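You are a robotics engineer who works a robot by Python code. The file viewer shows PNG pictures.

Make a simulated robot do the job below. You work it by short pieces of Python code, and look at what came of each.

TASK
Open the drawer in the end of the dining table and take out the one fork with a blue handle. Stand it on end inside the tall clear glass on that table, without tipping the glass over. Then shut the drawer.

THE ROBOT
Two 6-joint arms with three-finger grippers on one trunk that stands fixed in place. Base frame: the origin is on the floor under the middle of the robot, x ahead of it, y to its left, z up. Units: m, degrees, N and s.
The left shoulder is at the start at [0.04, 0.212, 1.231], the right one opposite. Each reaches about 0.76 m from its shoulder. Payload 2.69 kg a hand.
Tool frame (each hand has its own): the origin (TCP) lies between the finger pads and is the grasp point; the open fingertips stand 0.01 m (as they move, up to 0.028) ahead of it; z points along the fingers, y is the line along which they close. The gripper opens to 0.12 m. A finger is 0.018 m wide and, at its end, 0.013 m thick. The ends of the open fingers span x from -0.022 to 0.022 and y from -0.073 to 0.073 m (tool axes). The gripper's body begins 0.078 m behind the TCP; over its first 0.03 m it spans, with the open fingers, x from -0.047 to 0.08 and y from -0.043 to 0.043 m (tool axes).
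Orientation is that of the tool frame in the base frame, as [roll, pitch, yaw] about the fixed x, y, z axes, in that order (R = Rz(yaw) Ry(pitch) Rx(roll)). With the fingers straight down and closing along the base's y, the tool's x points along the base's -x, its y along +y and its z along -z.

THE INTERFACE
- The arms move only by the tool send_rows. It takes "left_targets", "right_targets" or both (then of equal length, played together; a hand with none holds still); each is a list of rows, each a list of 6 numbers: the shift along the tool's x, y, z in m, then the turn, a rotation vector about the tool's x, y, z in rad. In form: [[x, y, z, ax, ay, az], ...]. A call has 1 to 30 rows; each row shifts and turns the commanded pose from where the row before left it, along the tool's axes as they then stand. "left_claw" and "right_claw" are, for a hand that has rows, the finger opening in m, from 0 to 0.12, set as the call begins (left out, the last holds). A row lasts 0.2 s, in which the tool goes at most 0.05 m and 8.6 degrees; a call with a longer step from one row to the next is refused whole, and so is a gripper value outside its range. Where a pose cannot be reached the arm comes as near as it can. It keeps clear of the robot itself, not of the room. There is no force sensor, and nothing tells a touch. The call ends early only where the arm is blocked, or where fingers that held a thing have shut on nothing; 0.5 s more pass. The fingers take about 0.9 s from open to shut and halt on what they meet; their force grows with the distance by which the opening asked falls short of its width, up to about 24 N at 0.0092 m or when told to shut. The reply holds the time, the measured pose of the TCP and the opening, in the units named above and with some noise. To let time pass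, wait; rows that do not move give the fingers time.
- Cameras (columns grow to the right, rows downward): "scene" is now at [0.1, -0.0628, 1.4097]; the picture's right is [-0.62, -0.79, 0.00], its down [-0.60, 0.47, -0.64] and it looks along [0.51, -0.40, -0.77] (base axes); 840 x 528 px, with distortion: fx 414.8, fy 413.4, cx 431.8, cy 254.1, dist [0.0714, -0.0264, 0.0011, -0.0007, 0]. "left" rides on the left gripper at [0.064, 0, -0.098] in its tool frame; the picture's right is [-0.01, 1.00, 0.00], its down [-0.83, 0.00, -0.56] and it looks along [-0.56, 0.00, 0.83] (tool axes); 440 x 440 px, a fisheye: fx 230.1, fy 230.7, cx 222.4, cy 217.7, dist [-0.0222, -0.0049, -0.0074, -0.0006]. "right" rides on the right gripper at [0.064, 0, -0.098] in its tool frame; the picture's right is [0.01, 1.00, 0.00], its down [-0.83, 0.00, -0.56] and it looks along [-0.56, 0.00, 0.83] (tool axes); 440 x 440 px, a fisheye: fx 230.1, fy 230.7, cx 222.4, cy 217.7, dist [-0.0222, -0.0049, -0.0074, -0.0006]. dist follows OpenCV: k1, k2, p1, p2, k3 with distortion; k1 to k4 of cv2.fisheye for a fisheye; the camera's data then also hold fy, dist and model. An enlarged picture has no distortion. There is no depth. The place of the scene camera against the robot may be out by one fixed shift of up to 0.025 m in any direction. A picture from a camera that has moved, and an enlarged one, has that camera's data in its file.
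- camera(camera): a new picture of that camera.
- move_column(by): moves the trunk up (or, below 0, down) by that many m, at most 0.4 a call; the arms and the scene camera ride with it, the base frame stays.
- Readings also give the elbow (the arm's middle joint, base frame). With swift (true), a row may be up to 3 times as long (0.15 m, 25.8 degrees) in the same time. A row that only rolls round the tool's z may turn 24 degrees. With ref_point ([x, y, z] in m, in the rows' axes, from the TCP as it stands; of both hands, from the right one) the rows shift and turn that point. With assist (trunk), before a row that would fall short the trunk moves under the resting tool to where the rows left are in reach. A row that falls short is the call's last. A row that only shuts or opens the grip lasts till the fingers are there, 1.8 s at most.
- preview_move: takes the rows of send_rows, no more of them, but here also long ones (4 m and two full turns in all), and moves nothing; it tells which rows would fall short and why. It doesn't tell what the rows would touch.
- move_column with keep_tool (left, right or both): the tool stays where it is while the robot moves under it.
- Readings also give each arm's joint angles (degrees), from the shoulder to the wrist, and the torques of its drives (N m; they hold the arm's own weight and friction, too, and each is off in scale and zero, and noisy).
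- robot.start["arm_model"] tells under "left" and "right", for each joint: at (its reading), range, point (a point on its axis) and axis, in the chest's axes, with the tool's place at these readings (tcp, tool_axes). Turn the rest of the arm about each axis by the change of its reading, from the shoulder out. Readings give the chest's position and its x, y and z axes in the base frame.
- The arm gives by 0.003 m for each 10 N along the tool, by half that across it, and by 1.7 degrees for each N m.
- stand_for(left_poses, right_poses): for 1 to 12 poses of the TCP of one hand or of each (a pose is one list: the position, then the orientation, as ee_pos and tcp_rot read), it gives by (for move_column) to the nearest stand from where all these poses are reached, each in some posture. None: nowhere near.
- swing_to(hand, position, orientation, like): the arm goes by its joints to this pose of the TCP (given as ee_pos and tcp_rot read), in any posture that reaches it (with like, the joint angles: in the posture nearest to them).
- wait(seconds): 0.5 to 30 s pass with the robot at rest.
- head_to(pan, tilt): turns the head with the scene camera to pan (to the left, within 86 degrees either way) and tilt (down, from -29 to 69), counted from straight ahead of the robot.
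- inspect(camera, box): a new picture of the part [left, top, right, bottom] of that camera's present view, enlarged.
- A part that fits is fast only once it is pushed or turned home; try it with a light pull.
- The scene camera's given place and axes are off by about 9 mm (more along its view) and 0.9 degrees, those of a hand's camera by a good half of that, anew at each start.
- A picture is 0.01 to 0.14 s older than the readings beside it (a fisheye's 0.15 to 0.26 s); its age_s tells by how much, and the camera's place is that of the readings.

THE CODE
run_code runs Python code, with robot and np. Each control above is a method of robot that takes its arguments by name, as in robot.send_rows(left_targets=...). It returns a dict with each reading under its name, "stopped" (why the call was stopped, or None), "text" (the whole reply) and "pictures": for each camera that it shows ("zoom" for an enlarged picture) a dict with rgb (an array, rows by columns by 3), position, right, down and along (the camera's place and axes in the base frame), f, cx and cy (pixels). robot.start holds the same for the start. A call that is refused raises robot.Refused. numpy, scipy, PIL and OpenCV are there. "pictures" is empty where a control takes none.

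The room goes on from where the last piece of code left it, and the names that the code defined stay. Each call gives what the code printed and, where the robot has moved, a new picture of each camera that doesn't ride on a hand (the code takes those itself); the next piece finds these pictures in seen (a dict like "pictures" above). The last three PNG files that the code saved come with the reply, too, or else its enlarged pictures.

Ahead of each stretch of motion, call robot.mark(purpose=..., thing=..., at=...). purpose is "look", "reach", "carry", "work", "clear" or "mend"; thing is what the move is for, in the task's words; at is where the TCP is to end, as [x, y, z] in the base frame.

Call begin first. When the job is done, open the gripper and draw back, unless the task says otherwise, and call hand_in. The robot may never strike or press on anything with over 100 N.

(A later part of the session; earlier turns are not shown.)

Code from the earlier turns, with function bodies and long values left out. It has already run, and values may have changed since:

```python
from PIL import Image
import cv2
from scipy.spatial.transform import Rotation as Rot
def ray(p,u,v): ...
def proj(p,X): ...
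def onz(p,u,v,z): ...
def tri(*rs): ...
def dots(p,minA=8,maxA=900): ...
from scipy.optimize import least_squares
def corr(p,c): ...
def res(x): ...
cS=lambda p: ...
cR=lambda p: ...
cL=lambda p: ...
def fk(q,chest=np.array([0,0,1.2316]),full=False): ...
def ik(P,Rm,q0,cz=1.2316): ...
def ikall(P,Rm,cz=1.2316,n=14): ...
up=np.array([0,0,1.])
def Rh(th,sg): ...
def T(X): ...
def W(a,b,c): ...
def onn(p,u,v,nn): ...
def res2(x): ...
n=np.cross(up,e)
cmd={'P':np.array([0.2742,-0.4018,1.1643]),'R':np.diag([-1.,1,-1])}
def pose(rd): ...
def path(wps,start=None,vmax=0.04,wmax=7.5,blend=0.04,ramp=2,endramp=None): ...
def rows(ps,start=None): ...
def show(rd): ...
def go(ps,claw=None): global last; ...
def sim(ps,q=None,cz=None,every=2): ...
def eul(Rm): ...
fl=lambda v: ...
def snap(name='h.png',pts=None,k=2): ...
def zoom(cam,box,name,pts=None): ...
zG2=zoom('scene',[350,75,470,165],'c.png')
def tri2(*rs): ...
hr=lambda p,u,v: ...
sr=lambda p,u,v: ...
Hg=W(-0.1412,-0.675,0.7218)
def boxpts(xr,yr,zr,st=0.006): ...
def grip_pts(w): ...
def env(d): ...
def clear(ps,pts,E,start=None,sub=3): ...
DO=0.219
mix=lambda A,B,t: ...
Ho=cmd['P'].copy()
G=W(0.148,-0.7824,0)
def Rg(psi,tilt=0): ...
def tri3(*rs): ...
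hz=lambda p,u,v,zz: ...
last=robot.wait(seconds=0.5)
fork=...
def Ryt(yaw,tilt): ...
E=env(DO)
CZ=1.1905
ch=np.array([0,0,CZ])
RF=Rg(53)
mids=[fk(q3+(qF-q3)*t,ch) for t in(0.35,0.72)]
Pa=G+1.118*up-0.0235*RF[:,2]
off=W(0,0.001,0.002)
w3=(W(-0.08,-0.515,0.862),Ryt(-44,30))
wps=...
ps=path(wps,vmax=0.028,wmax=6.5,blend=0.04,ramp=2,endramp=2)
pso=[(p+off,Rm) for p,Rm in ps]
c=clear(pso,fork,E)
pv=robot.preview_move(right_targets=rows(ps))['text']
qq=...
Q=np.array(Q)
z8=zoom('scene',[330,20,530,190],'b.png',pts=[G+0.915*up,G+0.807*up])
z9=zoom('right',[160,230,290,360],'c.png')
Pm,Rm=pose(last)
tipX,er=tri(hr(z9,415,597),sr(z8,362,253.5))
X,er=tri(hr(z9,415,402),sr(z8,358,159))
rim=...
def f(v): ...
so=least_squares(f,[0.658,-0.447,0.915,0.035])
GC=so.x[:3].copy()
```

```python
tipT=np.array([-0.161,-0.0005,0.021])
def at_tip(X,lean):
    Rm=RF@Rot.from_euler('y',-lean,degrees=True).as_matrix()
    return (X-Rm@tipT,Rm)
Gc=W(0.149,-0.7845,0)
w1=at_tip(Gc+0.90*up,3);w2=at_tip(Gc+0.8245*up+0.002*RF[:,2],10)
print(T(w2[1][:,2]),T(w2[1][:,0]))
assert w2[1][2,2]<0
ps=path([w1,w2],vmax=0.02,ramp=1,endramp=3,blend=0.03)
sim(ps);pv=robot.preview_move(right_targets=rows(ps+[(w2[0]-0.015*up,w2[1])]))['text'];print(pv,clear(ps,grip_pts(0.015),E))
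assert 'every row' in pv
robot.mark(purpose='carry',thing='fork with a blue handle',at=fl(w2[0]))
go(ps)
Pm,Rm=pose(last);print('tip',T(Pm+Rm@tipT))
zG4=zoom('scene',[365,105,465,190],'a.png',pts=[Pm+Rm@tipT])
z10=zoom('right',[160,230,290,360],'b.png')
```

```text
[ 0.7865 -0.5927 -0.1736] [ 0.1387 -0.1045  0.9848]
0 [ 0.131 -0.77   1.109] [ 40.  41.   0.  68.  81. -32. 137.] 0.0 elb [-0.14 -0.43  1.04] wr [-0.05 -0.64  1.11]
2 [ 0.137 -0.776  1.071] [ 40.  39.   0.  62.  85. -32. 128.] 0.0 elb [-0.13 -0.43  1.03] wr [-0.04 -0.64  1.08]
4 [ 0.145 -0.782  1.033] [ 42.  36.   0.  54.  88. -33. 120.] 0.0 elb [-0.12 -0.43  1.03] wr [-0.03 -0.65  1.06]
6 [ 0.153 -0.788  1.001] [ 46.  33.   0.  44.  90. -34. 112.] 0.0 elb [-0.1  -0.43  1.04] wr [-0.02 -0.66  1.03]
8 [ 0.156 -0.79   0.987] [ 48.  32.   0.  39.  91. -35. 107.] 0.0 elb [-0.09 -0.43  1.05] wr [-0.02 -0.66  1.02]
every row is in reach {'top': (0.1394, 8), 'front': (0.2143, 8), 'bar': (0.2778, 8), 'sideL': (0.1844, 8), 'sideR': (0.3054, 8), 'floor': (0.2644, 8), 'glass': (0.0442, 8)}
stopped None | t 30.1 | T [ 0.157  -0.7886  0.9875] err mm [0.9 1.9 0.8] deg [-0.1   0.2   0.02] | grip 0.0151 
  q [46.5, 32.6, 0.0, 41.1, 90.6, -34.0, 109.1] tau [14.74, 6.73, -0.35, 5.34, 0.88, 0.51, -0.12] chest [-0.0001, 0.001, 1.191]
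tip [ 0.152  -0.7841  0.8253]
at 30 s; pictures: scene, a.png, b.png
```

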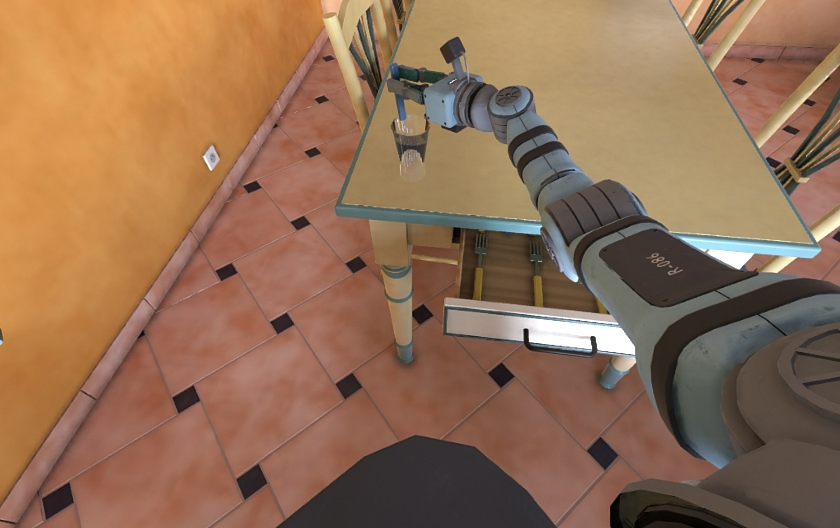

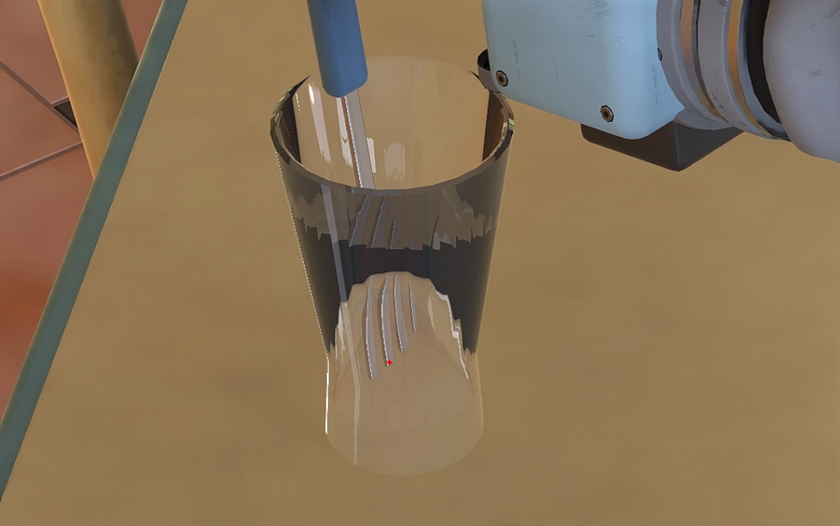

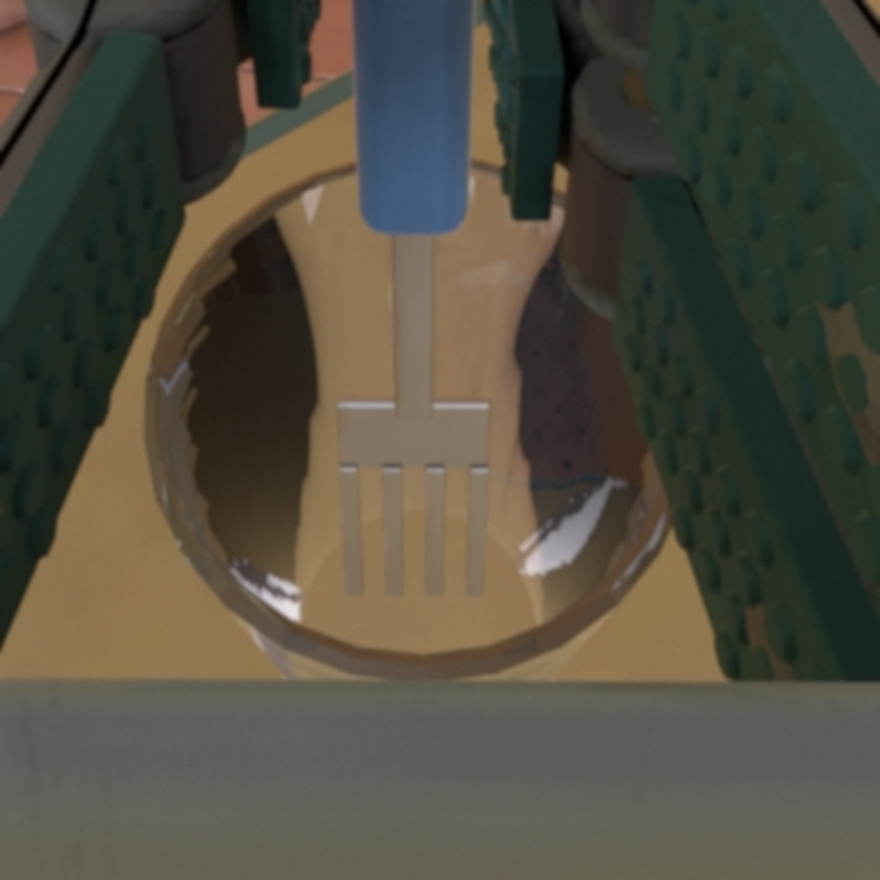

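```python
rim2=[hr(z10,*uv) for uv in [(145,410),(420,678),(350,161),(480,160),(200,262),(215,590),(630,600),(300,650),(545,655)]]
def f2(v): return [np.linalg.norm((o+d*(v[2]-o[2])/d[2])[:2]-v[:2])-v[3] for o,d in rim2+rim]
so=least_squares(f2,[0.658,-0.447,0.915,0.035]);print('rim',T(so.x[:3]),so.x[3],so.fun);GC=so.x[:3].copy()
def f3(v): return [np.linalg.norm((o+d*(GC[2]-o[2])/d[2])[:2]-v[:2])-v[2] for o,d in rim2]
s3=least_squares(f3,[0.658,-0.447,0.035]);Gh=np.r_[s3.x[:2],0];print(T(Gh),s3.x[2],s3.fun)
for zz in(0.805,0.81,0.815,0.82,0.825):
    print(zz,[round(float(np.linalg.norm((W(*hz(z10,u,v,zz))-Gh)[:2])),4) for u,v in[(418,511),(300,612),(543,622),(325,555),(505,545)]],hz(z10,415,596,zz))
im=z10['rgb'][220:345,120:300].astype(float);g=im.mean(2);g=np.clip((g-np.median(g))*8+128,0,255).astype(np.uint8)
Image.fromarray(cv2.resize(g,None,fx=5,fy=5,interpolation=cv2.INTER_CUBIC)).save('a.png')
```

```text
rim [ 0.149  -0.7855  0.9112] 0.03564898393359026 [ 0.0006 -0.0007 -0.0005 -0.0014 -0.0001  0.0002 -0.0005 -0.0003 -0.0007  0.0015  0.0007 -0.0005  0.0015  0.001  -0.0009  0.001  -0.001   0.001  -0.001
  0.0013 -0.0013  0.0003]
[ 0.1493 -0.7847  0.    ] 0.03500762176557858 [ 0.0003 -0.0003  0.0001 -0.0003 -0.0001  0.      0.0005 -0.0003 -0.    ]
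0.805 [0.0247, 0.0237, 0.0235, 0.0248, 0.0246] [ 0.157  -0.7891  0.805 ]
0.81 [0.0228, 0.0229, 0.0228, 0.0234, 0.0231] [ 0.1556 -0.7881  0.81  ]
0.815 [0.0208, 0.0223, 0.0222, 0.0221, 0.0216] [ 0.1543 -0.7871  0.815 ]
0.82 [0.0188, 0.0217, 0.0218, 0.0208, 0.0201] [ 0.153  -0.7861  0.82  ]
0.825 [0.0169, 0.0212, 0.0214, 0.0196, 0.0187] [ 0.1516 -0.7851  0.825 ]
at 30 s; pictures: a.png
```

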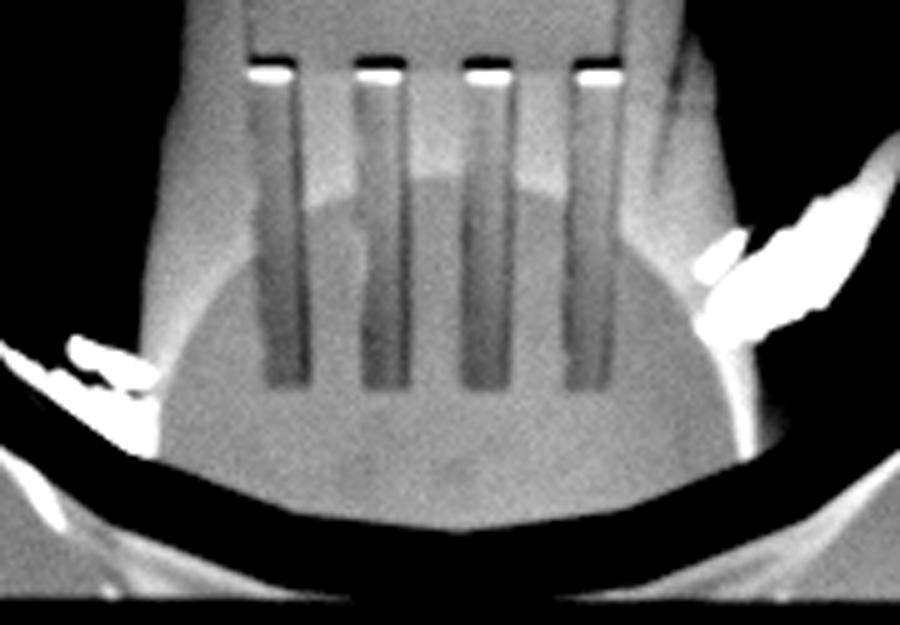

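```python
Ps_,Rs_=cmd['P']-0.0135*up,cmd['R']
robot.mark(purpose='carry',thing='fork with a blue handle',at=fl(Ps_))
go(path([(Ps_,Rs_)],vmax=0.007,ramp=0,endramp=2))
assert not last['stopped']
z11=zoom('right',[160,230,290,360],'b.png')
Pb=Ps_-0.075*RF[:,2]+0.005*up
robot.mark(purpose='clear',thing='fork with a blue handle',at=fl(Pb))
go([(Ps_,Rs_)],claw=0.04)
assert not last['stopped'] and last['right_grip_width']>0.035
go(path([(Pb,Rs_)],vmax=0.025,ramp=2,endramp=1))
zG5=zoom('scene',[335,60,495,190],'a.png')
R8=snap('c.png')
```

```text
stopped None | t 31.2 | T [ 0.1555 -0.7897  0.978 ] err mm [-0.6  0.8  4.8] deg [-0.01  0.3  -0.17] | grip 0.0151 
  q [47.7, 32.0, 0.0, 36.7, 94.9, -34.2, 102.7] tau [8.78, 4.91, -0.55, 1.51, -0.3, -0.05, -0.1] chest [0.0002, 0.0009, 1.1908]
stopped None | t 31.9 | T [ 0.1551 -0.7881  0.9736] err mm [-1.   2.4  0.4] deg [0.02 0.   0.26] | grip 0.0404 
  q [47.6, 31.9, 0.0, 36.4, 94.9, -34.3, 102.8] tau [14.48, 7.01, -0.14, 5.3, 0.8, 0.37, -0.05] chest [-0.0001, -0.0002, 1.1899]
stopped None | t 33.2 | T [ 0.0942 -0.7445  0.9806] err mm [-2.   0.8  2.4] deg [-0.21  0.1  -0.15] | grip 0.0404 
  q [23.8, 43.2, 0.0, 69.0, 90.7, -28.6, 128.0] tau [10.93, 8.97, -0.05, 4.12, 0.58, 0.92, -0.06] chest [-0.0001, -0.0003, 1.19]
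at 33 s; pictures: scene, b.png, a.png, c.png
```

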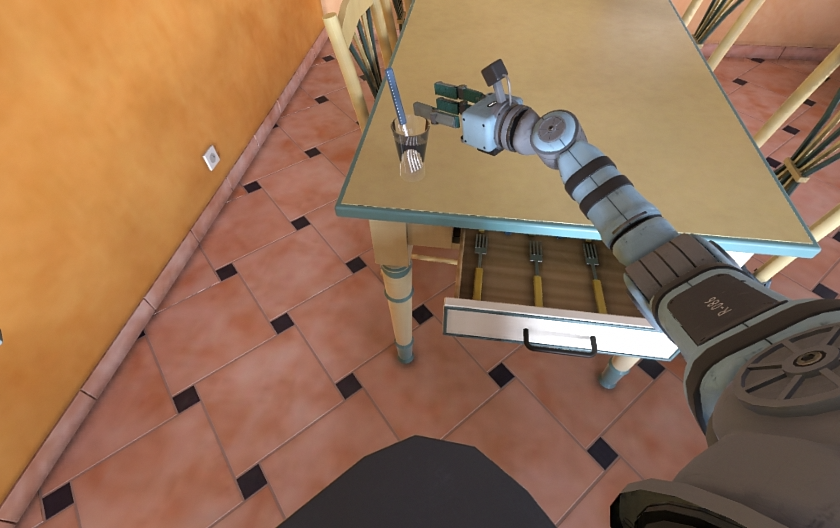

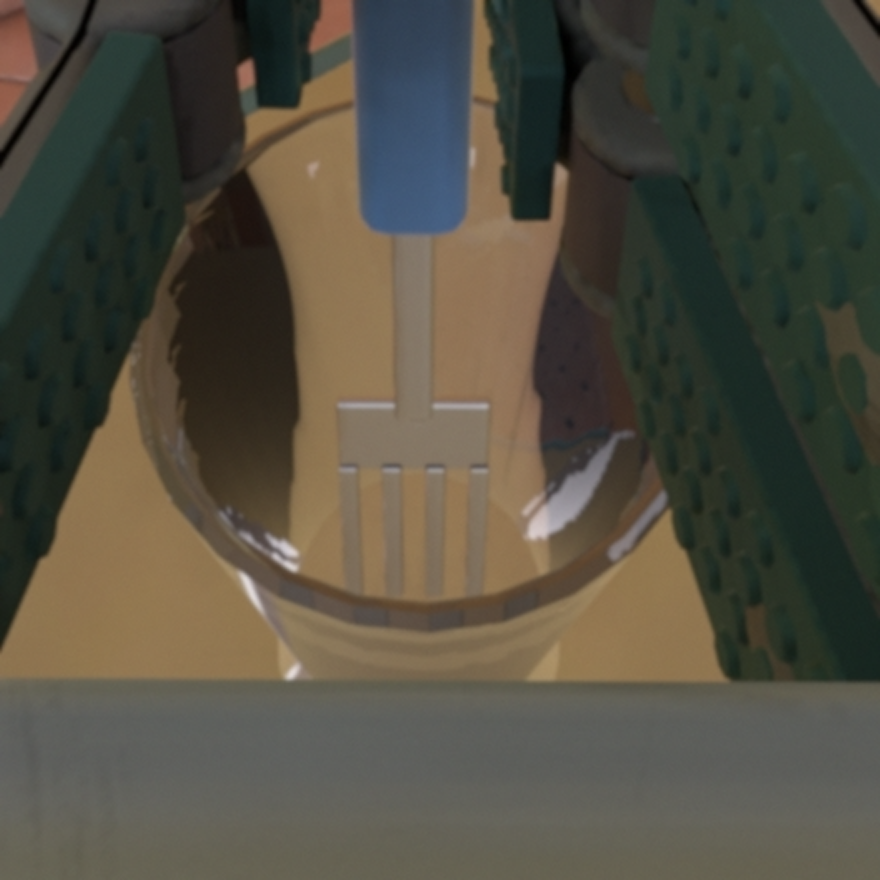

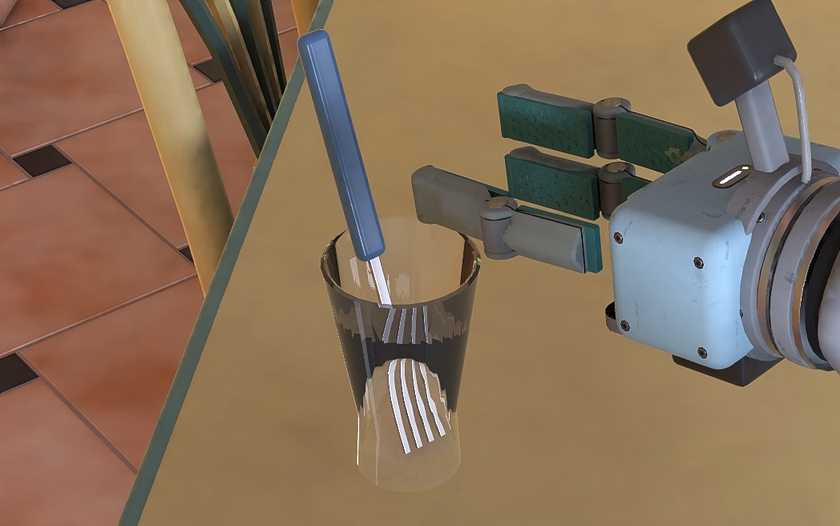

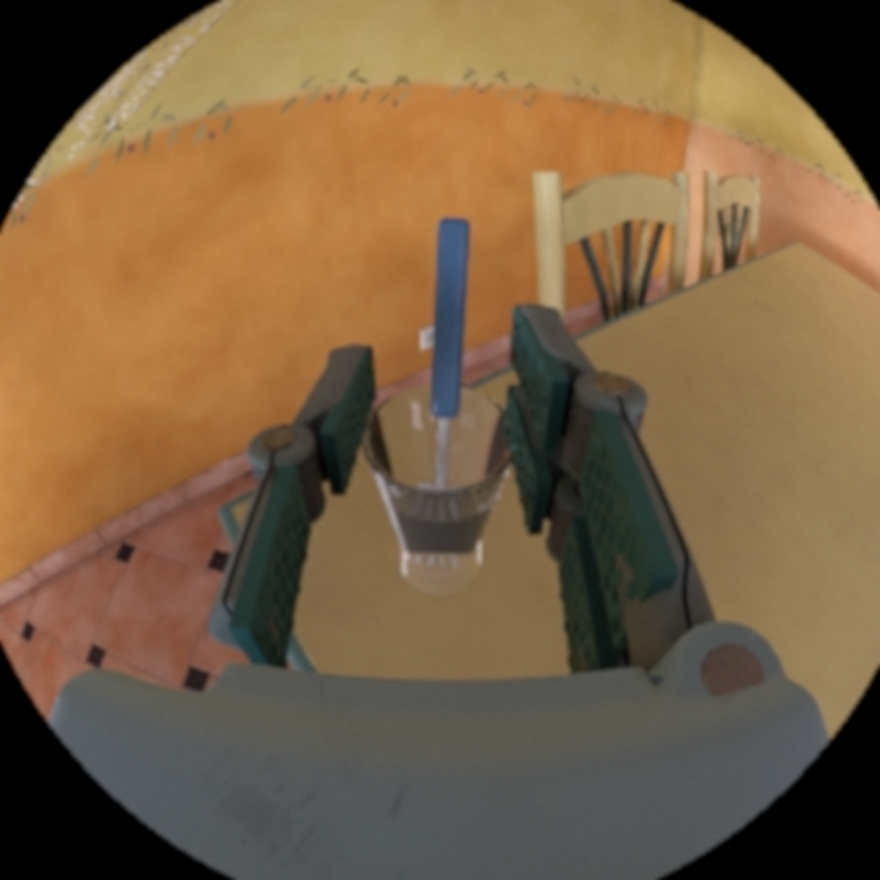

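```python
def Rp(tilt,psi=0): return Rg(psi)@Rot.from_euler('y',-tilt,degrees=True).as_matrix()
q0=np.array(last['right_joint angles'])
for nm,P1,R1_,qg in [('push',W(-0.04,-0.41,0.77),Rp(22),[-45,0,0,110,90,45,120]),('push hi',W(-0.04,-0.42,0.81),Rp(22),[-45,0,0,110,90,45,120]),('grasp',W(-0.141,-0.40,0.76),Rh(22,1),[-48,8,0,110,100,45,20])]:
    q1,er=ik(P1,R1_,qg,CZ);print(nm,q1.round(),er)
    pj=[fk(q0+(q1-q0)*t,ch) for t in np.linspace(0,1,13)]
    for p,Rm in pj: print('   ',T(p).round(3),T(Rm[:,2]).round(2))
    print(clear(pj[1:],grip_pts(0.04),E,start=pj[0]))
```

```text
push [-36. -10.   0. 111.  99.  40.  87.] 2.4474334330550228e-12
    [ 0.094 -0.745  0.98 ] [ 0.79 -0.59 -0.17]
    [ 0.112 -0.718  0.95 ] [ 0.79 -0.6  -0.14]
    [ 0.125 -0.691  0.923] [ 0.78 -0.61 -0.12]
    [ 0.131 -0.662  0.899] [ 0.76 -0.64 -0.09]
    [ 0.132 -0.634  0.877] [ 0.73 -0.68 -0.08]
    [ 0.127 -0.606  0.858] [ 0.69 -0.72 -0.07]
    [ 0.117 -0.578  0.84 ] [ 0.63 -0.77 -0.08]
    [ 0.101 -0.551  0.824] [ 0.56 -0.82 -0.1 ]
    [ 0.081 -0.525  0.81 ] [ 0.48 -0.87 -0.14]
    [ 0.056 -0.498  0.797] [ 0.38 -0.91 -0.18]
    [ 0.027 -0.47   0.786] [ 0.26 -0.93 -0.24]
    [-0.005 -0.441  0.777] [ 0.14 -0.94 -0.31]
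    [-0.04 -0.41  0.77] [ 0.   -0.93 -0.37]
{'top': (0.0342, 4), 'front': (0.0, 8), 'bar': (0.0331, 11), 'sideL': (0.0023, 9), 'sideR': (0.2258, 3), 'floor': (0.0736, 10), 'glass': (0.0, 1)}
push hi [-37.  -9.   0. 122. 110.  42.  73.] 1.6817273618176922e-15
    [ 0.094 -0.745  0.98 ] [ 0.79 -0.59 -0.17]
    [ 0.116 -0.716  0.957] [ 0.8  -0.59 -0.13]
    [ 0.13  -0.686  0.936] [ 0.79 -0.6  -0.08]
    [ 0.138 -0.657  0.918] [ 0.78 -0.63 -0.04]
    [ 0.139 -0.628  0.902] [ 0.75 -0.67 -0.02]
    [ 0.134 -0.601  0.888] [ 0.7  -0.71 -0.01]
    [ 0.123 -0.575  0.875] [ 0.64 -0.77 -0.01]
    [ 0.106 -0.55   0.863] [ 0.56 -0.83 -0.03]
    [ 0.085 -0.526  0.851] [ 0.47 -0.88 -0.07]
    [ 0.058 -0.502  0.839] [ 0.37 -0.92 -0.13]
    [ 0.028 -0.477  0.828] [ 0.26 -0.95 -0.2 ]
    [-0.005 -0.45   0.818] [ 0.13 -0.95 -0.29]
    [-0.04 -0.42  0.81] [ 0.   -0.93 -0.37]
{'top': (0.0635, 4), 'front': (0.0232, 10), 'bar': (0.0593, 11), 'sideL': (0.0415, 9), 'sideR': (0.2346, 3), 'floor': (0.1118, 10), 'glass': (0.0086, 1)}
grasp [-49.   6.   0. 111.  99.  43.  17.] 2.196180132369552e-09
    [ 0.094 -0.745  0.98 ] [ 0.79 -0.59 -0.17]
    [ 0.101 -0.721  0.946] [ 0.78 -0.61 -0.16]
    [ 0.102 -0.696  0.914] [ 0.76 -0.63 -0.15]
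    [ 0.099 -0.669  0.884] [ 0.74 -0.66 -0.15]
    [ 0.09  -0.642  0.857] [ 0.71 -0.69 -0.15]
    [ 0.075 -0.613  0.833] [ 0.66 -0.73 -0.15]
    [ 0.056 -0.584  0.813] [ 0.61 -0.78 -0.17]
    [ 0.033 -0.555  0.795] [ 0.54 -0.82 -0.19]
    [ 0.005 -0.526  0.78 ] [ 0.46 -0.86 -0.22]
    [-0.027 -0.496  0.769] [ 0.36 -0.9  -0.26]
    [-0.063 -0.465  0.762] [ 0.25 -0.92 -0.3 ]
    [-0.101 -0.433  0.759] [ 0.13 -0.93 -0.34]
    [-0.141 -0.4    0.76 ] [ 0.   -0.93 -0.37]
{'top': (0.0227, 4), 'front': (0.0, 5), 'bar': (0.0, 10), 'sideL': (0.0, 6), 'sideR': (0.1686, 11), 'floor': (0.0457, 9), 'glass': (0.0049, 1)}
at 33 s; pictures: none, as the robot has not moved
```

```python
RP=Rp(22);Pp=W(-0.04,-0.437,0.722)
q1,er=ik(Pp,RP,[-36,-5,0,100,95,40,95],CZ);print(q1.round(),er)
qs,_=ik(cmd['P'],cmd['R'],q0,CZ)
pp=path([(W(0.03,-0.60,0.925),cmd['R']),(W(-0.035,-0.432,0.825),cmd['R']),(W(-0.04,-0.42,0.735),cmd['R']),(Pp,cmd['R'])],vmax=0.036,blend=0.05,ramp=2,endramp=2)
PP=np.array([cmd['P']]+[p for p,_ in pp]);sa=np.cumsum(np.linalg.norm(np.diff(PP,axis=0),axis=1));sa/=sa[-1]
ps=[];qq=qs.copy()
for p,t in zip(PP[1:],sa):
    qq[4:]=qs[4:]+(q1[4:]-qs[4:])*t
    def f(v):
        q=qq.copy();q[[0,1,3]]=v;return fk(q,ch)[0]-p
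    qq[[0,1,3]]=least_squares(f,qq[[0,1,3]],xtol=1e-12,ftol=1e-12,gtol=1e-14).x
    Rm=Rot.from_matrix(fk(qq,ch)[1]).as_matrix();ps.append((p,Rm));print(T(p).round(3),qq.round(1),T(Rm[:,2]).round(2),T(Rm[:,0]).round(2))
ps[-1]=(Pp,RP)
rw=np.array(rows(ps));print(np.linalg.norm(rw[:,:3],axis=1).max(),np.degrees(np.linalg.norm(rw[:,3:],axis=1)).round(1))
print(clear(ps,grip_pts(0.04),E))
print(robot.preview_move(right_targets=rows(ps+[(W(-0.04,-0.69,0.722),RP)]))['text'])
```

```text
[-28.  -4.   0.  96.  95.  41.  99.] 2.0782671956943852e-15
[ 0.092 -0.735  0.975] [ 20.9  43.9   0.   71.8  91.1 -27.1 126.5] [ 0.79 -0.59 -0.17] [ 0.17 -0.07  0.98]
[ 0.083 -0.715  0.967] [ 14.3  46.3   0.   78.2  91.3 -23.7 125.1] [ 0.79 -0.58 -0.18] [0.22 0.   0.97]
[ 0.069 -0.685  0.956] [  4.8  50.5   0.   86.4  91.6 -18.6 123. ] [ 0.8  -0.57 -0.2 ] [0.3  0.1  0.95]
[ 0.055 -0.655  0.945] [ -4.6  55.5   0.   93.5  91.9 -13.4 120.9] [ 0.81 -0.54 -0.23] [0.38 0.18 0.91]
[ 0.042 -0.625  0.934] [-14.3  62.    0.   99.6  92.2  -8.3 118.8] [ 0.81 -0.51 -0.29] [0.46 0.27 0.84]
[ 0.029 -0.596  0.921] [-24.4  70.6   0.  104.6  92.5  -3.2 116.8] [ 0.81 -0.45 -0.37] [0.55 0.36 0.76]
[ 0.017 -0.567  0.905] [-37.3  87.6   0.  108.3  92.8   1.9 114.7] [ 0.77 -0.33 -0.54] [0.63 0.53 0.57]
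[ 0.006 -0.539  0.889] [-41.1  80.5   0.  110.6  93.1   7.  112.6] [ 0.8  -0.36 -0.48] [0.6  0.46 0.66]
[-0.005 -0.51   0.872] [-45.   72.    0.  113.2  93.4  12.1 110.5] [ 0.81 -0.4  -0.42] [0.56 0.36 0.75]
[-0.016 -0.482  0.855] [-49.1  62.1   0.  116.3  93.7  17.2 108.5] [ 0.8  -0.49 -0.36] [0.51 0.23 0.83]
[-0.026 -0.456  0.836] [-62.4  84.2   0.  117.2  94.   22.2 106.5] [ 0.79 -0.28 -0.55] [0.61 0.45 0.65]
[-0.033 -0.438  0.812] [-72.2  98.9   0.  115.5  94.2  26.8 104.6] [ 0.74 -0.14 -0.66] [0.6  0.59 0.54]
[-0.037 -0.427  0.782] [-81.4 112.6   0.  111.2  94.5  31.5 102.7] [ 0.67 -0.03 -0.74] [0.52 0.73 0.44]
[-0.039 -0.425  0.75 ] [-90.1 123.9   0.  104.4  94.8  36.3 100.7] [ 0.61  0.04 -0.79] [0.4  0.85 0.35]
[-0.04  -0.428  0.729] [-95.3 129.2   0.   99.3  95.   39.4  99.5] [ 0.58  0.06 -0.81] [0.33 0.9  0.3 ]
[-0.04  -0.437  0.722] [-97.2 130.8   0.   96.2  95.1  41.1  98.8] [ 0.58  0.04 -0.81] [0.29 0.92 0.26]
0.034764990419331655 [  2.7   5.2   7.3   7.4   8.3  10.1  18.7   7.5   8.9  10.6  23.   15.   14.1  12.1   6.4 140.9]
{'top': (0.1037, 6), 'front': (0.0186, 15), 'bar': (0.007, 15), 'sideL': (0.0597, 15), 'sideR': (0.1378, 14), 'floor': (0.0445, 15), 'glass': (0.0355, 1)}
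right hand would fall short: row 7, 8, 9, 13, 14, 15, 16 (row 7: the arm can't take that pose from this posture; short by 0.006 m and 3.0 degrees; another posture of the arm reaches the last pose; with assist the robot looks for a place from which the rows are in reach)
at 33 s; pictures: scene
```

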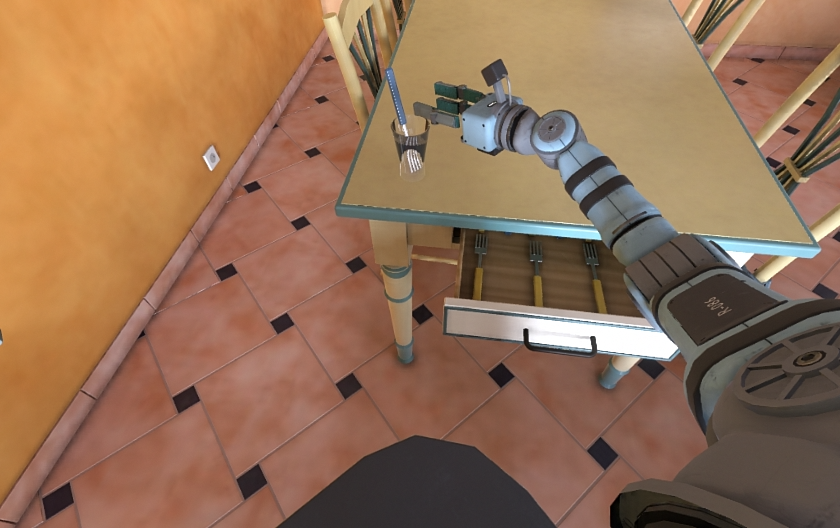

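```python
pp=path([(W(0.06,-0.61,0.92),cmd['R']),(W(-0.02,-0.432,0.825),cmd['R']),(W(-0.04,-0.42,0.735),cmd['R']),(Pp,cmd['R'])],vmax=0.032,blend=0.05,ramp=2,endramp=2)
PP=np.array([cmd['P']]+[p for p,_ in pp]);sa=np.cumsum(np.linalg.norm(np.diff(PP,axis=0),axis=1));sa/=sa[-1]
ps=[];qq=qs.copy()
for p,t in zip(PP[1:],sa):
    qq[4:]=qs[4:]+(q1[4:]-qs[4:])*t
    qq[5]=np.interp(t,[0,0.4,0.55,0.7,0.85,1],[qs[5],22,35,42,43,q1[5]])
    qq[6]=np.interp(t,[0,0.5,0.75,1],[qs[6],101,95,q1[6]])
    def f(v):
        q=qq.copy();q[[0,1,3]]=v;return fk(q,ch)[0]-p
    qq[[0,1,3]]=least_squares(f,qq[[0,1,3]],xtol=1e-12,ftol=1e-12,gtol=1e-14).x
    Rm=Rot.from_matrix(fk(qq,ch)[1]).as_matrix();ps.append((p,Rm));print(T(p).round(3),qq.round(1),T(Rm[:,2]).round(2),T(Rm[:,0]).round(2))
ps[-1]=(Pp,RP)
rw=np.array(rows(ps));print(np.linalg.norm(rw[:,:3],axis=1).max(),np.degrees(np.linalg.norm(rw[:,3:],axis=1)).round(1))
print(clear(ps,grip_pts(0.04),E))
print(robot.preview_move(right_targets=rows(ps+[(W(-0.04,-0.69,0.722),RP)]))['text'])
```

```text
[ 0.094 -0.736  0.974] [ 21.   43.2   0.   71.6  91.1 -26.1 126. ] [ 0.78 -0.6  -0.16] [ 0.16 -0.06  0.99]
[ 0.089 -0.718  0.967] [ 14.9  43.9   0.   77.4  91.3 -20.7 123.8] [ 0.78 -0.61 -0.14] [0.18 0.01 0.98]
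[ 0.082 -0.691  0.955] [  6.6  44.2   0.   84.7  91.5 -12.5 120.4] [ 0.77 -0.63 -0.1 ] [0.2  0.1  0.97]
[ 0.075 -0.665  0.943] [ -0.7  43.3   0.   90.6  91.8  -4.4 117.1] [ 0.75 -0.66 -0.06] [0.2  0.15 0.97]
[ 0.067 -0.638  0.932] [ -6.9  40.3   0.   95.5  92.1   3.8 113.7] [ 0.71 -0.7  -0.01] [0.18 0.17 0.97]
[ 0.058 -0.612  0.92 ] [-11.8  34.8   0.   99.5  92.3  11.9 110.4] [ 0.65 -0.76  0.04] [0.13 0.16 0.98]
[ 0.049 -0.586  0.907] [-15.   26.3   0.  102.8  92.6  20.  107. ] [ 0.53 -0.84  0.08] [0.04 0.12 0.99]
[ 0.038 -0.561  0.894] [-17.8  18.3   0.  105.7  92.8  26.2 103.7] [ 0.41 -0.91  0.07] [-0.02  0.07  1.  ]
[ 0.027 -0.536  0.881] [-19.9  10.    0.  108.2  93.1  31.8 100.7] [ 0.28 -0.96  0.03] [-0.08  0.01  1.  ]
[ 0.016 -0.512  0.867] [-22.    2.5   0.  110.4  93.4  36.3  99.2] [ 0.17 -0.99 -0.03] [-0.15 -0.06  0.99]
[ 0.005 -0.487  0.854] [-24.5  -3.6   0.  112.5  93.6  39.2  97.6] [ 0.08 -0.99 -0.1 ] [-0.19 -0.12  0.97]
[-0.006 -0.463  0.84 ] [-26.7  -9.2   0.  114.   93.9  42.   96.1] [-0.01 -0.98 -0.18] [-0.23 -0.17  0.96]
[-0.016 -0.444  0.822] [-29.4 -11.3   0.  113.9  94.1  42.4  95.2] [-0.03 -0.97 -0.24] [-0.21 -0.23  0.95]
[-0.024 -0.432  0.8  ] [-30.9 -11.5   0.  111.7  94.3  42.8  96.1] [-0.05 -0.96 -0.29] [-0.19 -0.27  0.94]
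[-0.031 -0.426  0.773] [-31.3  -9.8   0.  107.6  94.6  42.6  97. ] [-0.04 -0.94 -0.33] [-0.13 -0.32  0.94]
[-0.037 -0.425  0.745] [-30.8  -7.2   0.  102.4  94.8  41.8  97.9] [-0.02 -0.93 -0.36] [-0.07 -0.36  0.93]
[-0.04  -0.429  0.728] [-29.6  -5.3   0.   98.5  95.   41.3  98.4] [-0.01 -0.93 -0.38] [-0.02 -0.38  0.93]
[-0.04  -0.437  0.722] [-28.3  -3.8   0.   96.2  95.1  41.1  98.8] [ 0.   -0.93 -0.37] [ 0.   -0.37  0.93]
0.030195849541903907 [2.6 4.5 5.3 4.  4.2 6.6 9.9 8.9 9.5 9.1 7.2 6.9 4.  3.4 4.  4.5 2.8 1.5]
{'top': (0.0926, 7), 'front': (0.0254, 17), 'bar': (0.0067, 17), 'sideL': (0.0597, 17), 'sideR': (0.19, 5), 'floor': (0.0556, 17), 'glass': (0.0319, 2)}
right hand would fall short: row 12, 13, 14, 15, 16, 17, 18 (row 12: the arm would meet the robot's body; short by 0.013 m and 3.0 degrees; another posture of the arm reaches the last pose; with assist the robot looks for a place from which the rows are in reach)
at 33 s; pictures: scene
```

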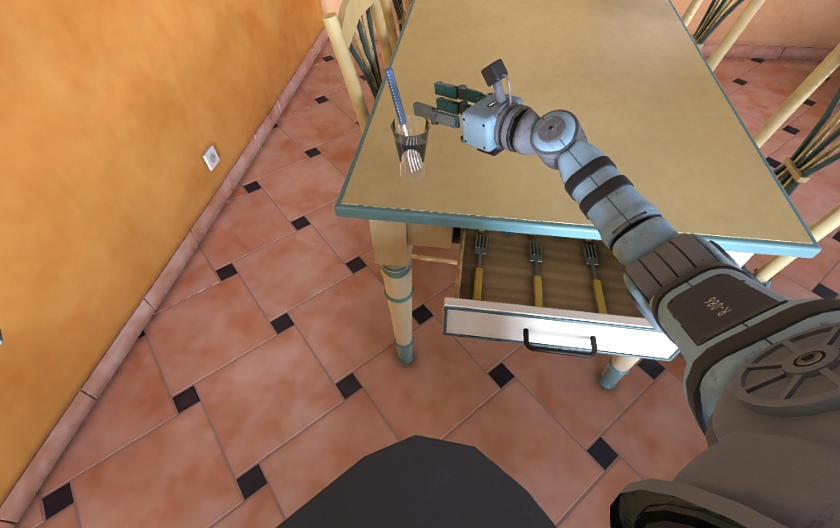

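```python
zH2=zoom('scene',[500,300,620,375],'a.png',pts=[W(-0.1948,-0.7176+DO,0.7203),W(-0.0859,-0.7176+DO,0.7203),W(-0.141,-0.6849+DO,0.7197)])
RH2=Rh(22,1);Pp=Ho-0.042*RH2[:,2]
q1,er=ik(Pp,RH2,[-48,8,0,110,100,45,20],CZ);print(q1.round(),er)
pp=path([(W(0.03,-0.60,0.92),cmd['R']),(W(-0.115,-0.425,0.83),cmd['R']),(W(-0.141,-0.403,0.748),cmd['R']),(Pp,cmd['R'])],vmax=0.028,blend=0.05,ramp=2,endramp=1)
PP=np.array([cmd['P']]+[p for p,_ in pp]);sa=np.cumsum(np.linalg.norm(np.diff(PP,axis=0),axis=1));sa/=sa[-1]
ps=[];qq=qs.copy()
for p,t in zip(PP[1:],sa):
    qq[4:]=qs[4:]+(q1[4:]-qs[4:])*t
    qq[5]=np.interp(t,[0,0.35,0.5,0.65,0.85,1],[qs[5],19,32,39,43,q1[5]])
    qq[6]=np.interp(t,[0,0.95,1],[qs[6],q1[6],q1[6]])
    def f(v):
        q=qq.copy();q[[0,1,3]]=v;return fk(q,ch)[0]-p
    qq[[0,1,3]]=least_squares(f,qq[[0,1,3]],xtol=1e-12,ftol=1e-12,gtol=1e-14).x
    Rm=Rot.from_matrix(fk(qq,ch)[1]).as_matrix();ps.append((p,Rm));print(T(p).round(3),qq.round(1),T(Rm[:,2]).round(2),T(Rm[:,0]).round(2))
ps[-1]=(Pp,RH2)
rw=np.array(rows(ps));print(np.linalg.norm(rw[:,:3],axis=1).max(),np.degrees(np.linalg.norm(rw[:,3:],axis=1)).round(1))
print(clear(ps,grip_pts(0.04),E))
print(robot.preview_move(right_targets=rows(ps+[(Ho,RH2),(Hg-0.004*n,RH2)]))['text'])
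sim(path([(Ho,RH2),(Hg,RH2)],start=ps[-1],blend=0),q=q1,every=1)
```

```text
[-44.   8.   0. 104.  98.  43.  21.] 7.98468275743069e-15
[ 0.093 -0.738  0.975] [ 21.3  43.4   0.   71.3  91.1 -26.4 125.2] [ 0.78 -0.6  -0.16] [ 0.17 -0.05  0.98]
[ 0.086 -0.723  0.969] [ 15.6  44.6   0.   76.7  91.4 -21.6 121.3] [ 0.78 -0.61 -0.15] [0.22 0.04 0.97]
[ 0.075 -0.7    0.96 ] [  7.6  46.1   0.   83.5  91.7 -14.5 115.5] [ 0.77 -0.63 -0.12] [0.29 0.17 0.94]
[ 0.065 -0.677  0.951] [  0.2  47.2   0.   89.3  92.1  -7.3 109.6] [ 0.76 -0.65 -0.1 ] [0.34 0.27 0.9 ]
[ 0.055 -0.654  0.942] [ -6.6  47.5   0.   94.2  92.4  -0.2 103.7] [ 0.74 -0.67 -0.07] [0.39 0.35 0.85]
[ 0.044 -0.632  0.933] [-12.7  46.5   0.   98.5  92.7   6.9  97.9] [ 0.72 -0.69 -0.04] [0.42 0.39 0.82]
[ 0.032 -0.61   0.923] [-17.8  43.6   0.  102.2  93.1  14.   92.1] [ 0.67 -0.74  0.  ] [0.45 0.41 0.8 ]
[ 0.019 -0.589  0.914] [-21.9  39.4   0.  105.3  93.4  20.4  86.3] [ 0.61 -0.79  0.03] [0.48 0.4  0.78]
[ 0.004 -0.569  0.904] [-26.2  36.7   0.  108.2  93.8  24.9  80.5] [ 0.56 -0.83  0.03] [0.53 0.38 0.76]
[-0.012 -0.55   0.894] [-29.5  32.3   0.  110.7  94.1  29.4  74.6] [ 0.49 -0.87  0.02] [0.58 0.34 0.74]
[-0.027 -0.531  0.884] [-32.7  28.1   0.  113.   94.5  33.   68.8] [ 0.42 -0.91  0.  ] [0.63 0.29 0.72]
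[-0.043 -0.512  0.875] [-36.4  25.4   0.  115.1  94.8  35.5  62.9] [ 0.37 -0.93 -0.03] [0.69 0.26 0.67]
[-0.059 -0.493  0.865] [-39.4  21.6   0.  117.   95.2  37.9  57. ] [ 0.3  -0.95 -0.07] [0.75 0.2  0.63]
[-0.075 -0.474  0.855] [-42.7  18.7   0.  118.6  95.5  39.6  51.2] [ 0.25 -0.96 -0.11] [0.81 0.15 0.57]
[-0.09  -0.455  0.845] [-46.2  16.5   0.  119.9  95.9  40.6  45.4] [ 0.21 -0.96 -0.16] [0.87 0.11 0.49]
[-0.104 -0.439  0.831] [-48.2  13.3   0.  119.9  96.2  41.6  39.9] [ 0.16 -0.97 -0.21] [0.91 0.06 0.41]
[-0.116 -0.426  0.814] [-48.8  10.2   0.  118.5  96.5  42.6  34.5] [ 0.1  -0.96 -0.25] [0.94 0.01 0.33]
[-0.126 -0.416  0.794] [-48.8   8.3   0.  115.7  96.8  43.   29. ] [ 0.05 -0.95 -0.3 ] [ 0.98 -0.01  0.22]
[-0.134 -0.411  0.77 ] [-47.7   7.6   0.  111.7  97.2  43.   23.5] [ 0.03 -0.94 -0.34] [ 1.   -0.01  0.1 ]
[-0.14  -0.408  0.746] [-46.1   7.2   0.  107.2  97.5  42.9  21. ] [ 0.   -0.93 -0.37] [ 1.   -0.01  0.02]
[-0.141 -0.416  0.738] [-44.2   8.3   0.  104.3  97.6  42.9  21. ] [ 0.   -0.93 -0.37] [1. 0. 0.]
0.02666441420787452 [3.4 6.4 8.4 7.2 6.  4.9 4.6 5.  4.3 5.2 5.1 5.1 5.4 5.7 6.1 5.9 6.1 6.8 7.4 4.9 1.3]
{'top': (0.1027, 6), 'front': (0.0414, 15), 'bar': (0.0236, 20), 'sideL': (0.0961, 11), 'sideR': (0.1611, 20), 'floor': (0.0809, 20), 'glass': (0.0365, 0)}
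every row is in reach
0 [-0.141 -0.428  0.733] [-42.  10.   0. 103.  99.  43.  21.] 0.0 elb [-0.28 -0.09  0.96] wr [-0.14 -0.22  0.82]
1 [-0.141 -0.451  0.724] [-39.  13.   0.  99. 102.  43.  21.] 0.0 elb [-0.28 -0.11  0.95] wr [-0.14 -0.25  0.81]
2 [-0.141 -0.488  0.722] [-34.  17.   0.  96. 108.  43.  19.] 0.0 elb [-0.28 -0.14  0.94] wr [-0.14 -0.28  0.8 ]
3 [-0.141 -0.525  0.722] [-30.  21.   0.  92. 113.  42.  18.] 0.0 elb [-0.28 -0.17  0.94] wr [-0.14 -0.32  0.8 ]
4 [-0.141 -0.563  0.722] [-25.  25.   0.  87. 117.  40.  17.] 0.0 elb [-0.27 -0.2   0.94] wr [-0.14 -0.36  0.8 ]
5 [-0.141 -0.6    0.722] [-19.  28.   0.  80. 120.  36.  17.] 0.0 elb [-0.26 -0.23  0.94] wr [-0.14 -0.4   0.8 ]
6 [-0.141 -0.638  0.722] [-13.  30.   0.  72. 121.  32.  17.] 0.0 elb [-0.24 -0.26  0.94] wr [-0.14 -0.43  0.8 ]
7 [-0.141 -0.663  0.722] [ -8.  31.   0.  66. 120.  29.  18.] 0.0 elb [-0.23 -0.28  0.94] wr [-0.14 -0.46  0.8 ]
8 [-0.141 -0.675  0.722] [ -5.  31.   0.  62. 119.  27.  19.] 0.0 elb [-0.22 -0.29  0.94] wr [-0.14 -0.47  0.8 ]
at 33 s; pictures: scene, a.png
```

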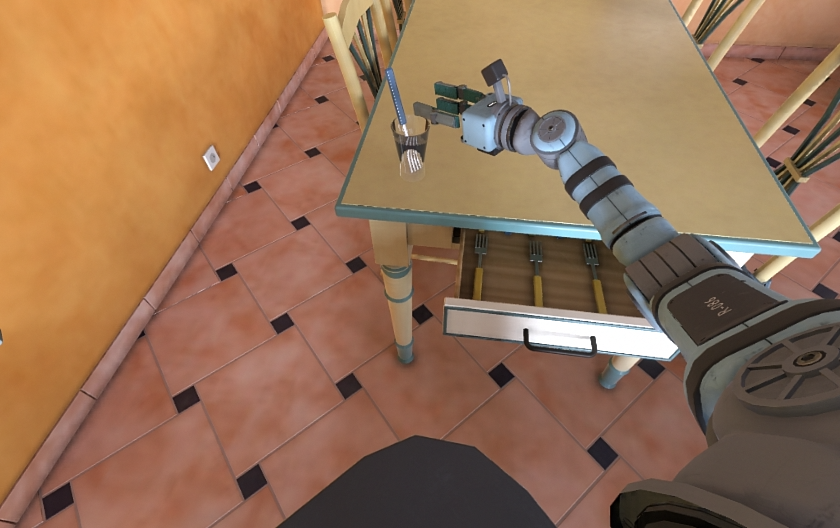

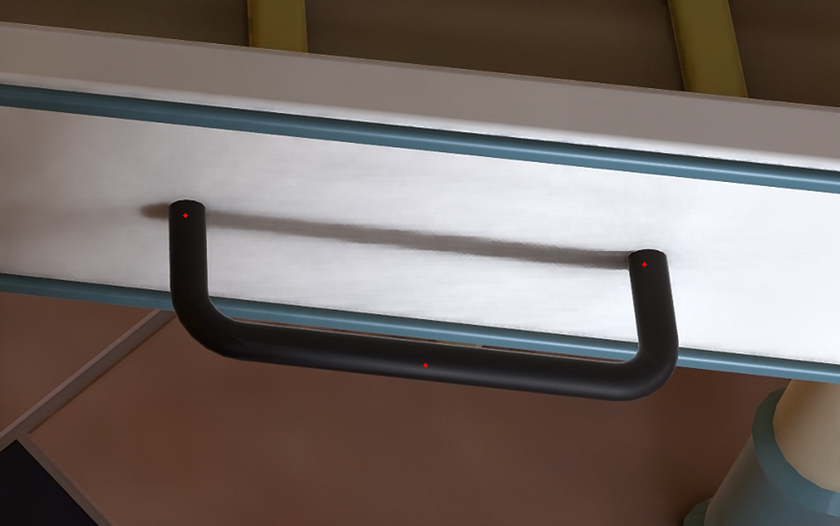

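```python
ps=[];qq=qs.copy()
for p,t in zip(PP[1:],sa):
    qq[4:]=qs[4:]+(q1[4:]-qs[4:])*t
    qq[5]=np.interp(t,[0,sa[3],sa[4],0.35,0.5,0.65,0.85,1],[qs[5],-6.3,2.1,20,32,39,43,q1[5]])
    qq[6]=np.interp(t,[0,sa[3],0.95,1],[qs[6],qs[6]-14,q1[6],q1[6]])
    def f(v):
        q=qq.copy();q[[0,1,3]]=v;return fk(q,ch)[0]-p
    qq[[0,1,3]]=least_squares(f,qq[[0,1,3]],xtol=1e-12,ftol=1e-12,gtol=1e-14).x
    ps.append((p,Rot.from_matrix(fk(qq,ch)[1]).as_matrix()))
ps[-1]=(Pp,RH2)
Ho2=Ho-0.001*n
ps+=[(Ho2-d*RH2[:,2],RH2) for d in(0.028,0.015,0.005,0)]
rw=np.array(rows(ps));pv=robot.preview_move(right_targets=rows(ps+[(Hg-0.004*n,RH2)]))['text'];c=clear(ps,grip_pts(0.032),E)
print(np.degrees(np.linalg.norm(rw[:,3:],axis=1)).max(),pv,c)
assert 'every row' in pv and np.degrees(np.linalg.norm(rw[:,3:],axis=1)).max()<8.55
robot.mark(purpose='reach',thing='drawer handle',at=fl(Ho2))
go(ps,claw=0.032)
R9=snap('a.png')
assert not last['stopped'] and np.linalg.norm(pose(last)[0]-cmd['P'])<0.005
go([(Ho2,RH2)],claw=0.0)
```

```text
7.6149796466649615 every row is in reach {'top': (0.1058, 6), 'front': (0.0038, 24), 'bar': (0.0074, 22), 'sideL': (0.0993, 7), 'sideR': (0.1519, 24), 'floor': (0.0379, 24), 'glass': (0.0349, 1)}
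stopped None | t 38.7 | T [-0.1417 -0.4534  0.7232] err mm [-0.5  2.6  1.4] deg [-0.1  -0.04 -0.09] | grip 0.0323 
  q [-38.4, 13.0, 0.0, 98.2, 101.9, 42.8, 21.4] tau [-1.07, 3.46, -0.4, 4.56, -0.77, 0.58, -0.05] chest [0.0, -0.0003, 1.19]
stopped None | t 39.4 | T [-0.1416 -0.4538  0.7232] err mm [-0.4  2.2  1.4] deg [-0.3  -0.07 -0.19] | grip 0.0083 
  q [-38.6, 13.0, 0.0, 98.4, 101.8, 42.9, 21.4] tau [-2.38, 1.78, -0.41, 2.69, -0.15, 0.03, -0.08] chest [-0.0002, -0.0, 1.19]
at 39 s; pictures: scene, a.png
```

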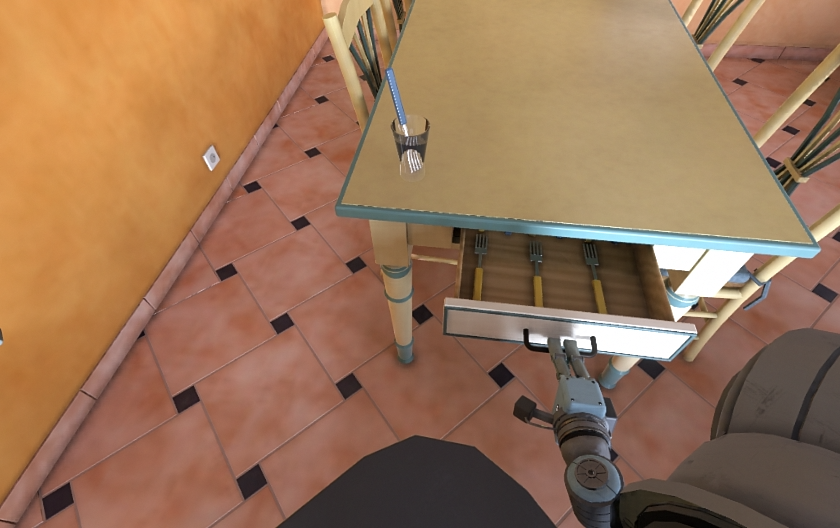

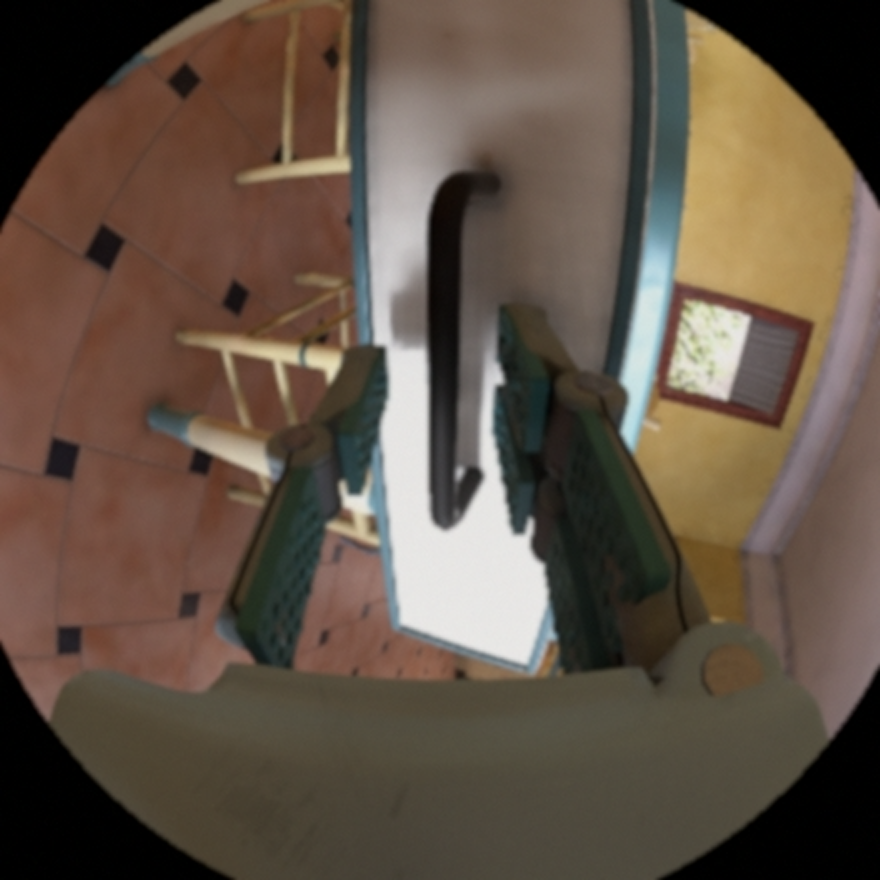

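```python
Hc=W(-0.1412,-0.6795,0.7222)
robot.mark(purpose='work',thing='drawer',at=fl(Hc))
go(path([(Hc,RH2)],vmax=0.02,ramp=3,endramp=6))
R10=snap('a.png',pts=[W(-0.1948,-0.7176,0.7203),W(-0.0859,-0.7176,0.7203),W(-0.141,-0.6849,0.7197)])
zH3=zoom('scene',[420,190,680,320],'b.png',pts=[W(0.0531,-0.7176,0.6726),W(-0.3357,-0.7176,0.6724)])
```

```text
stopped None | t 43.0 | T [-0.1431 -0.6734  0.7245] err mm [-1.9  6.1  2.3] deg [ 0.   -0.07 -0.19] | grip 0.0083 
  q [-5.4, 31.1, 0.0, 63.2, 120.0, 27.4, 18.2] tau [8.4, 12.57, -0.58, 4.1, -0.84, 0.59, 0.09] chest [-0.0015, -0.0, 1.1912]
at 43 s; pictures: scene, a.png, b.png
```

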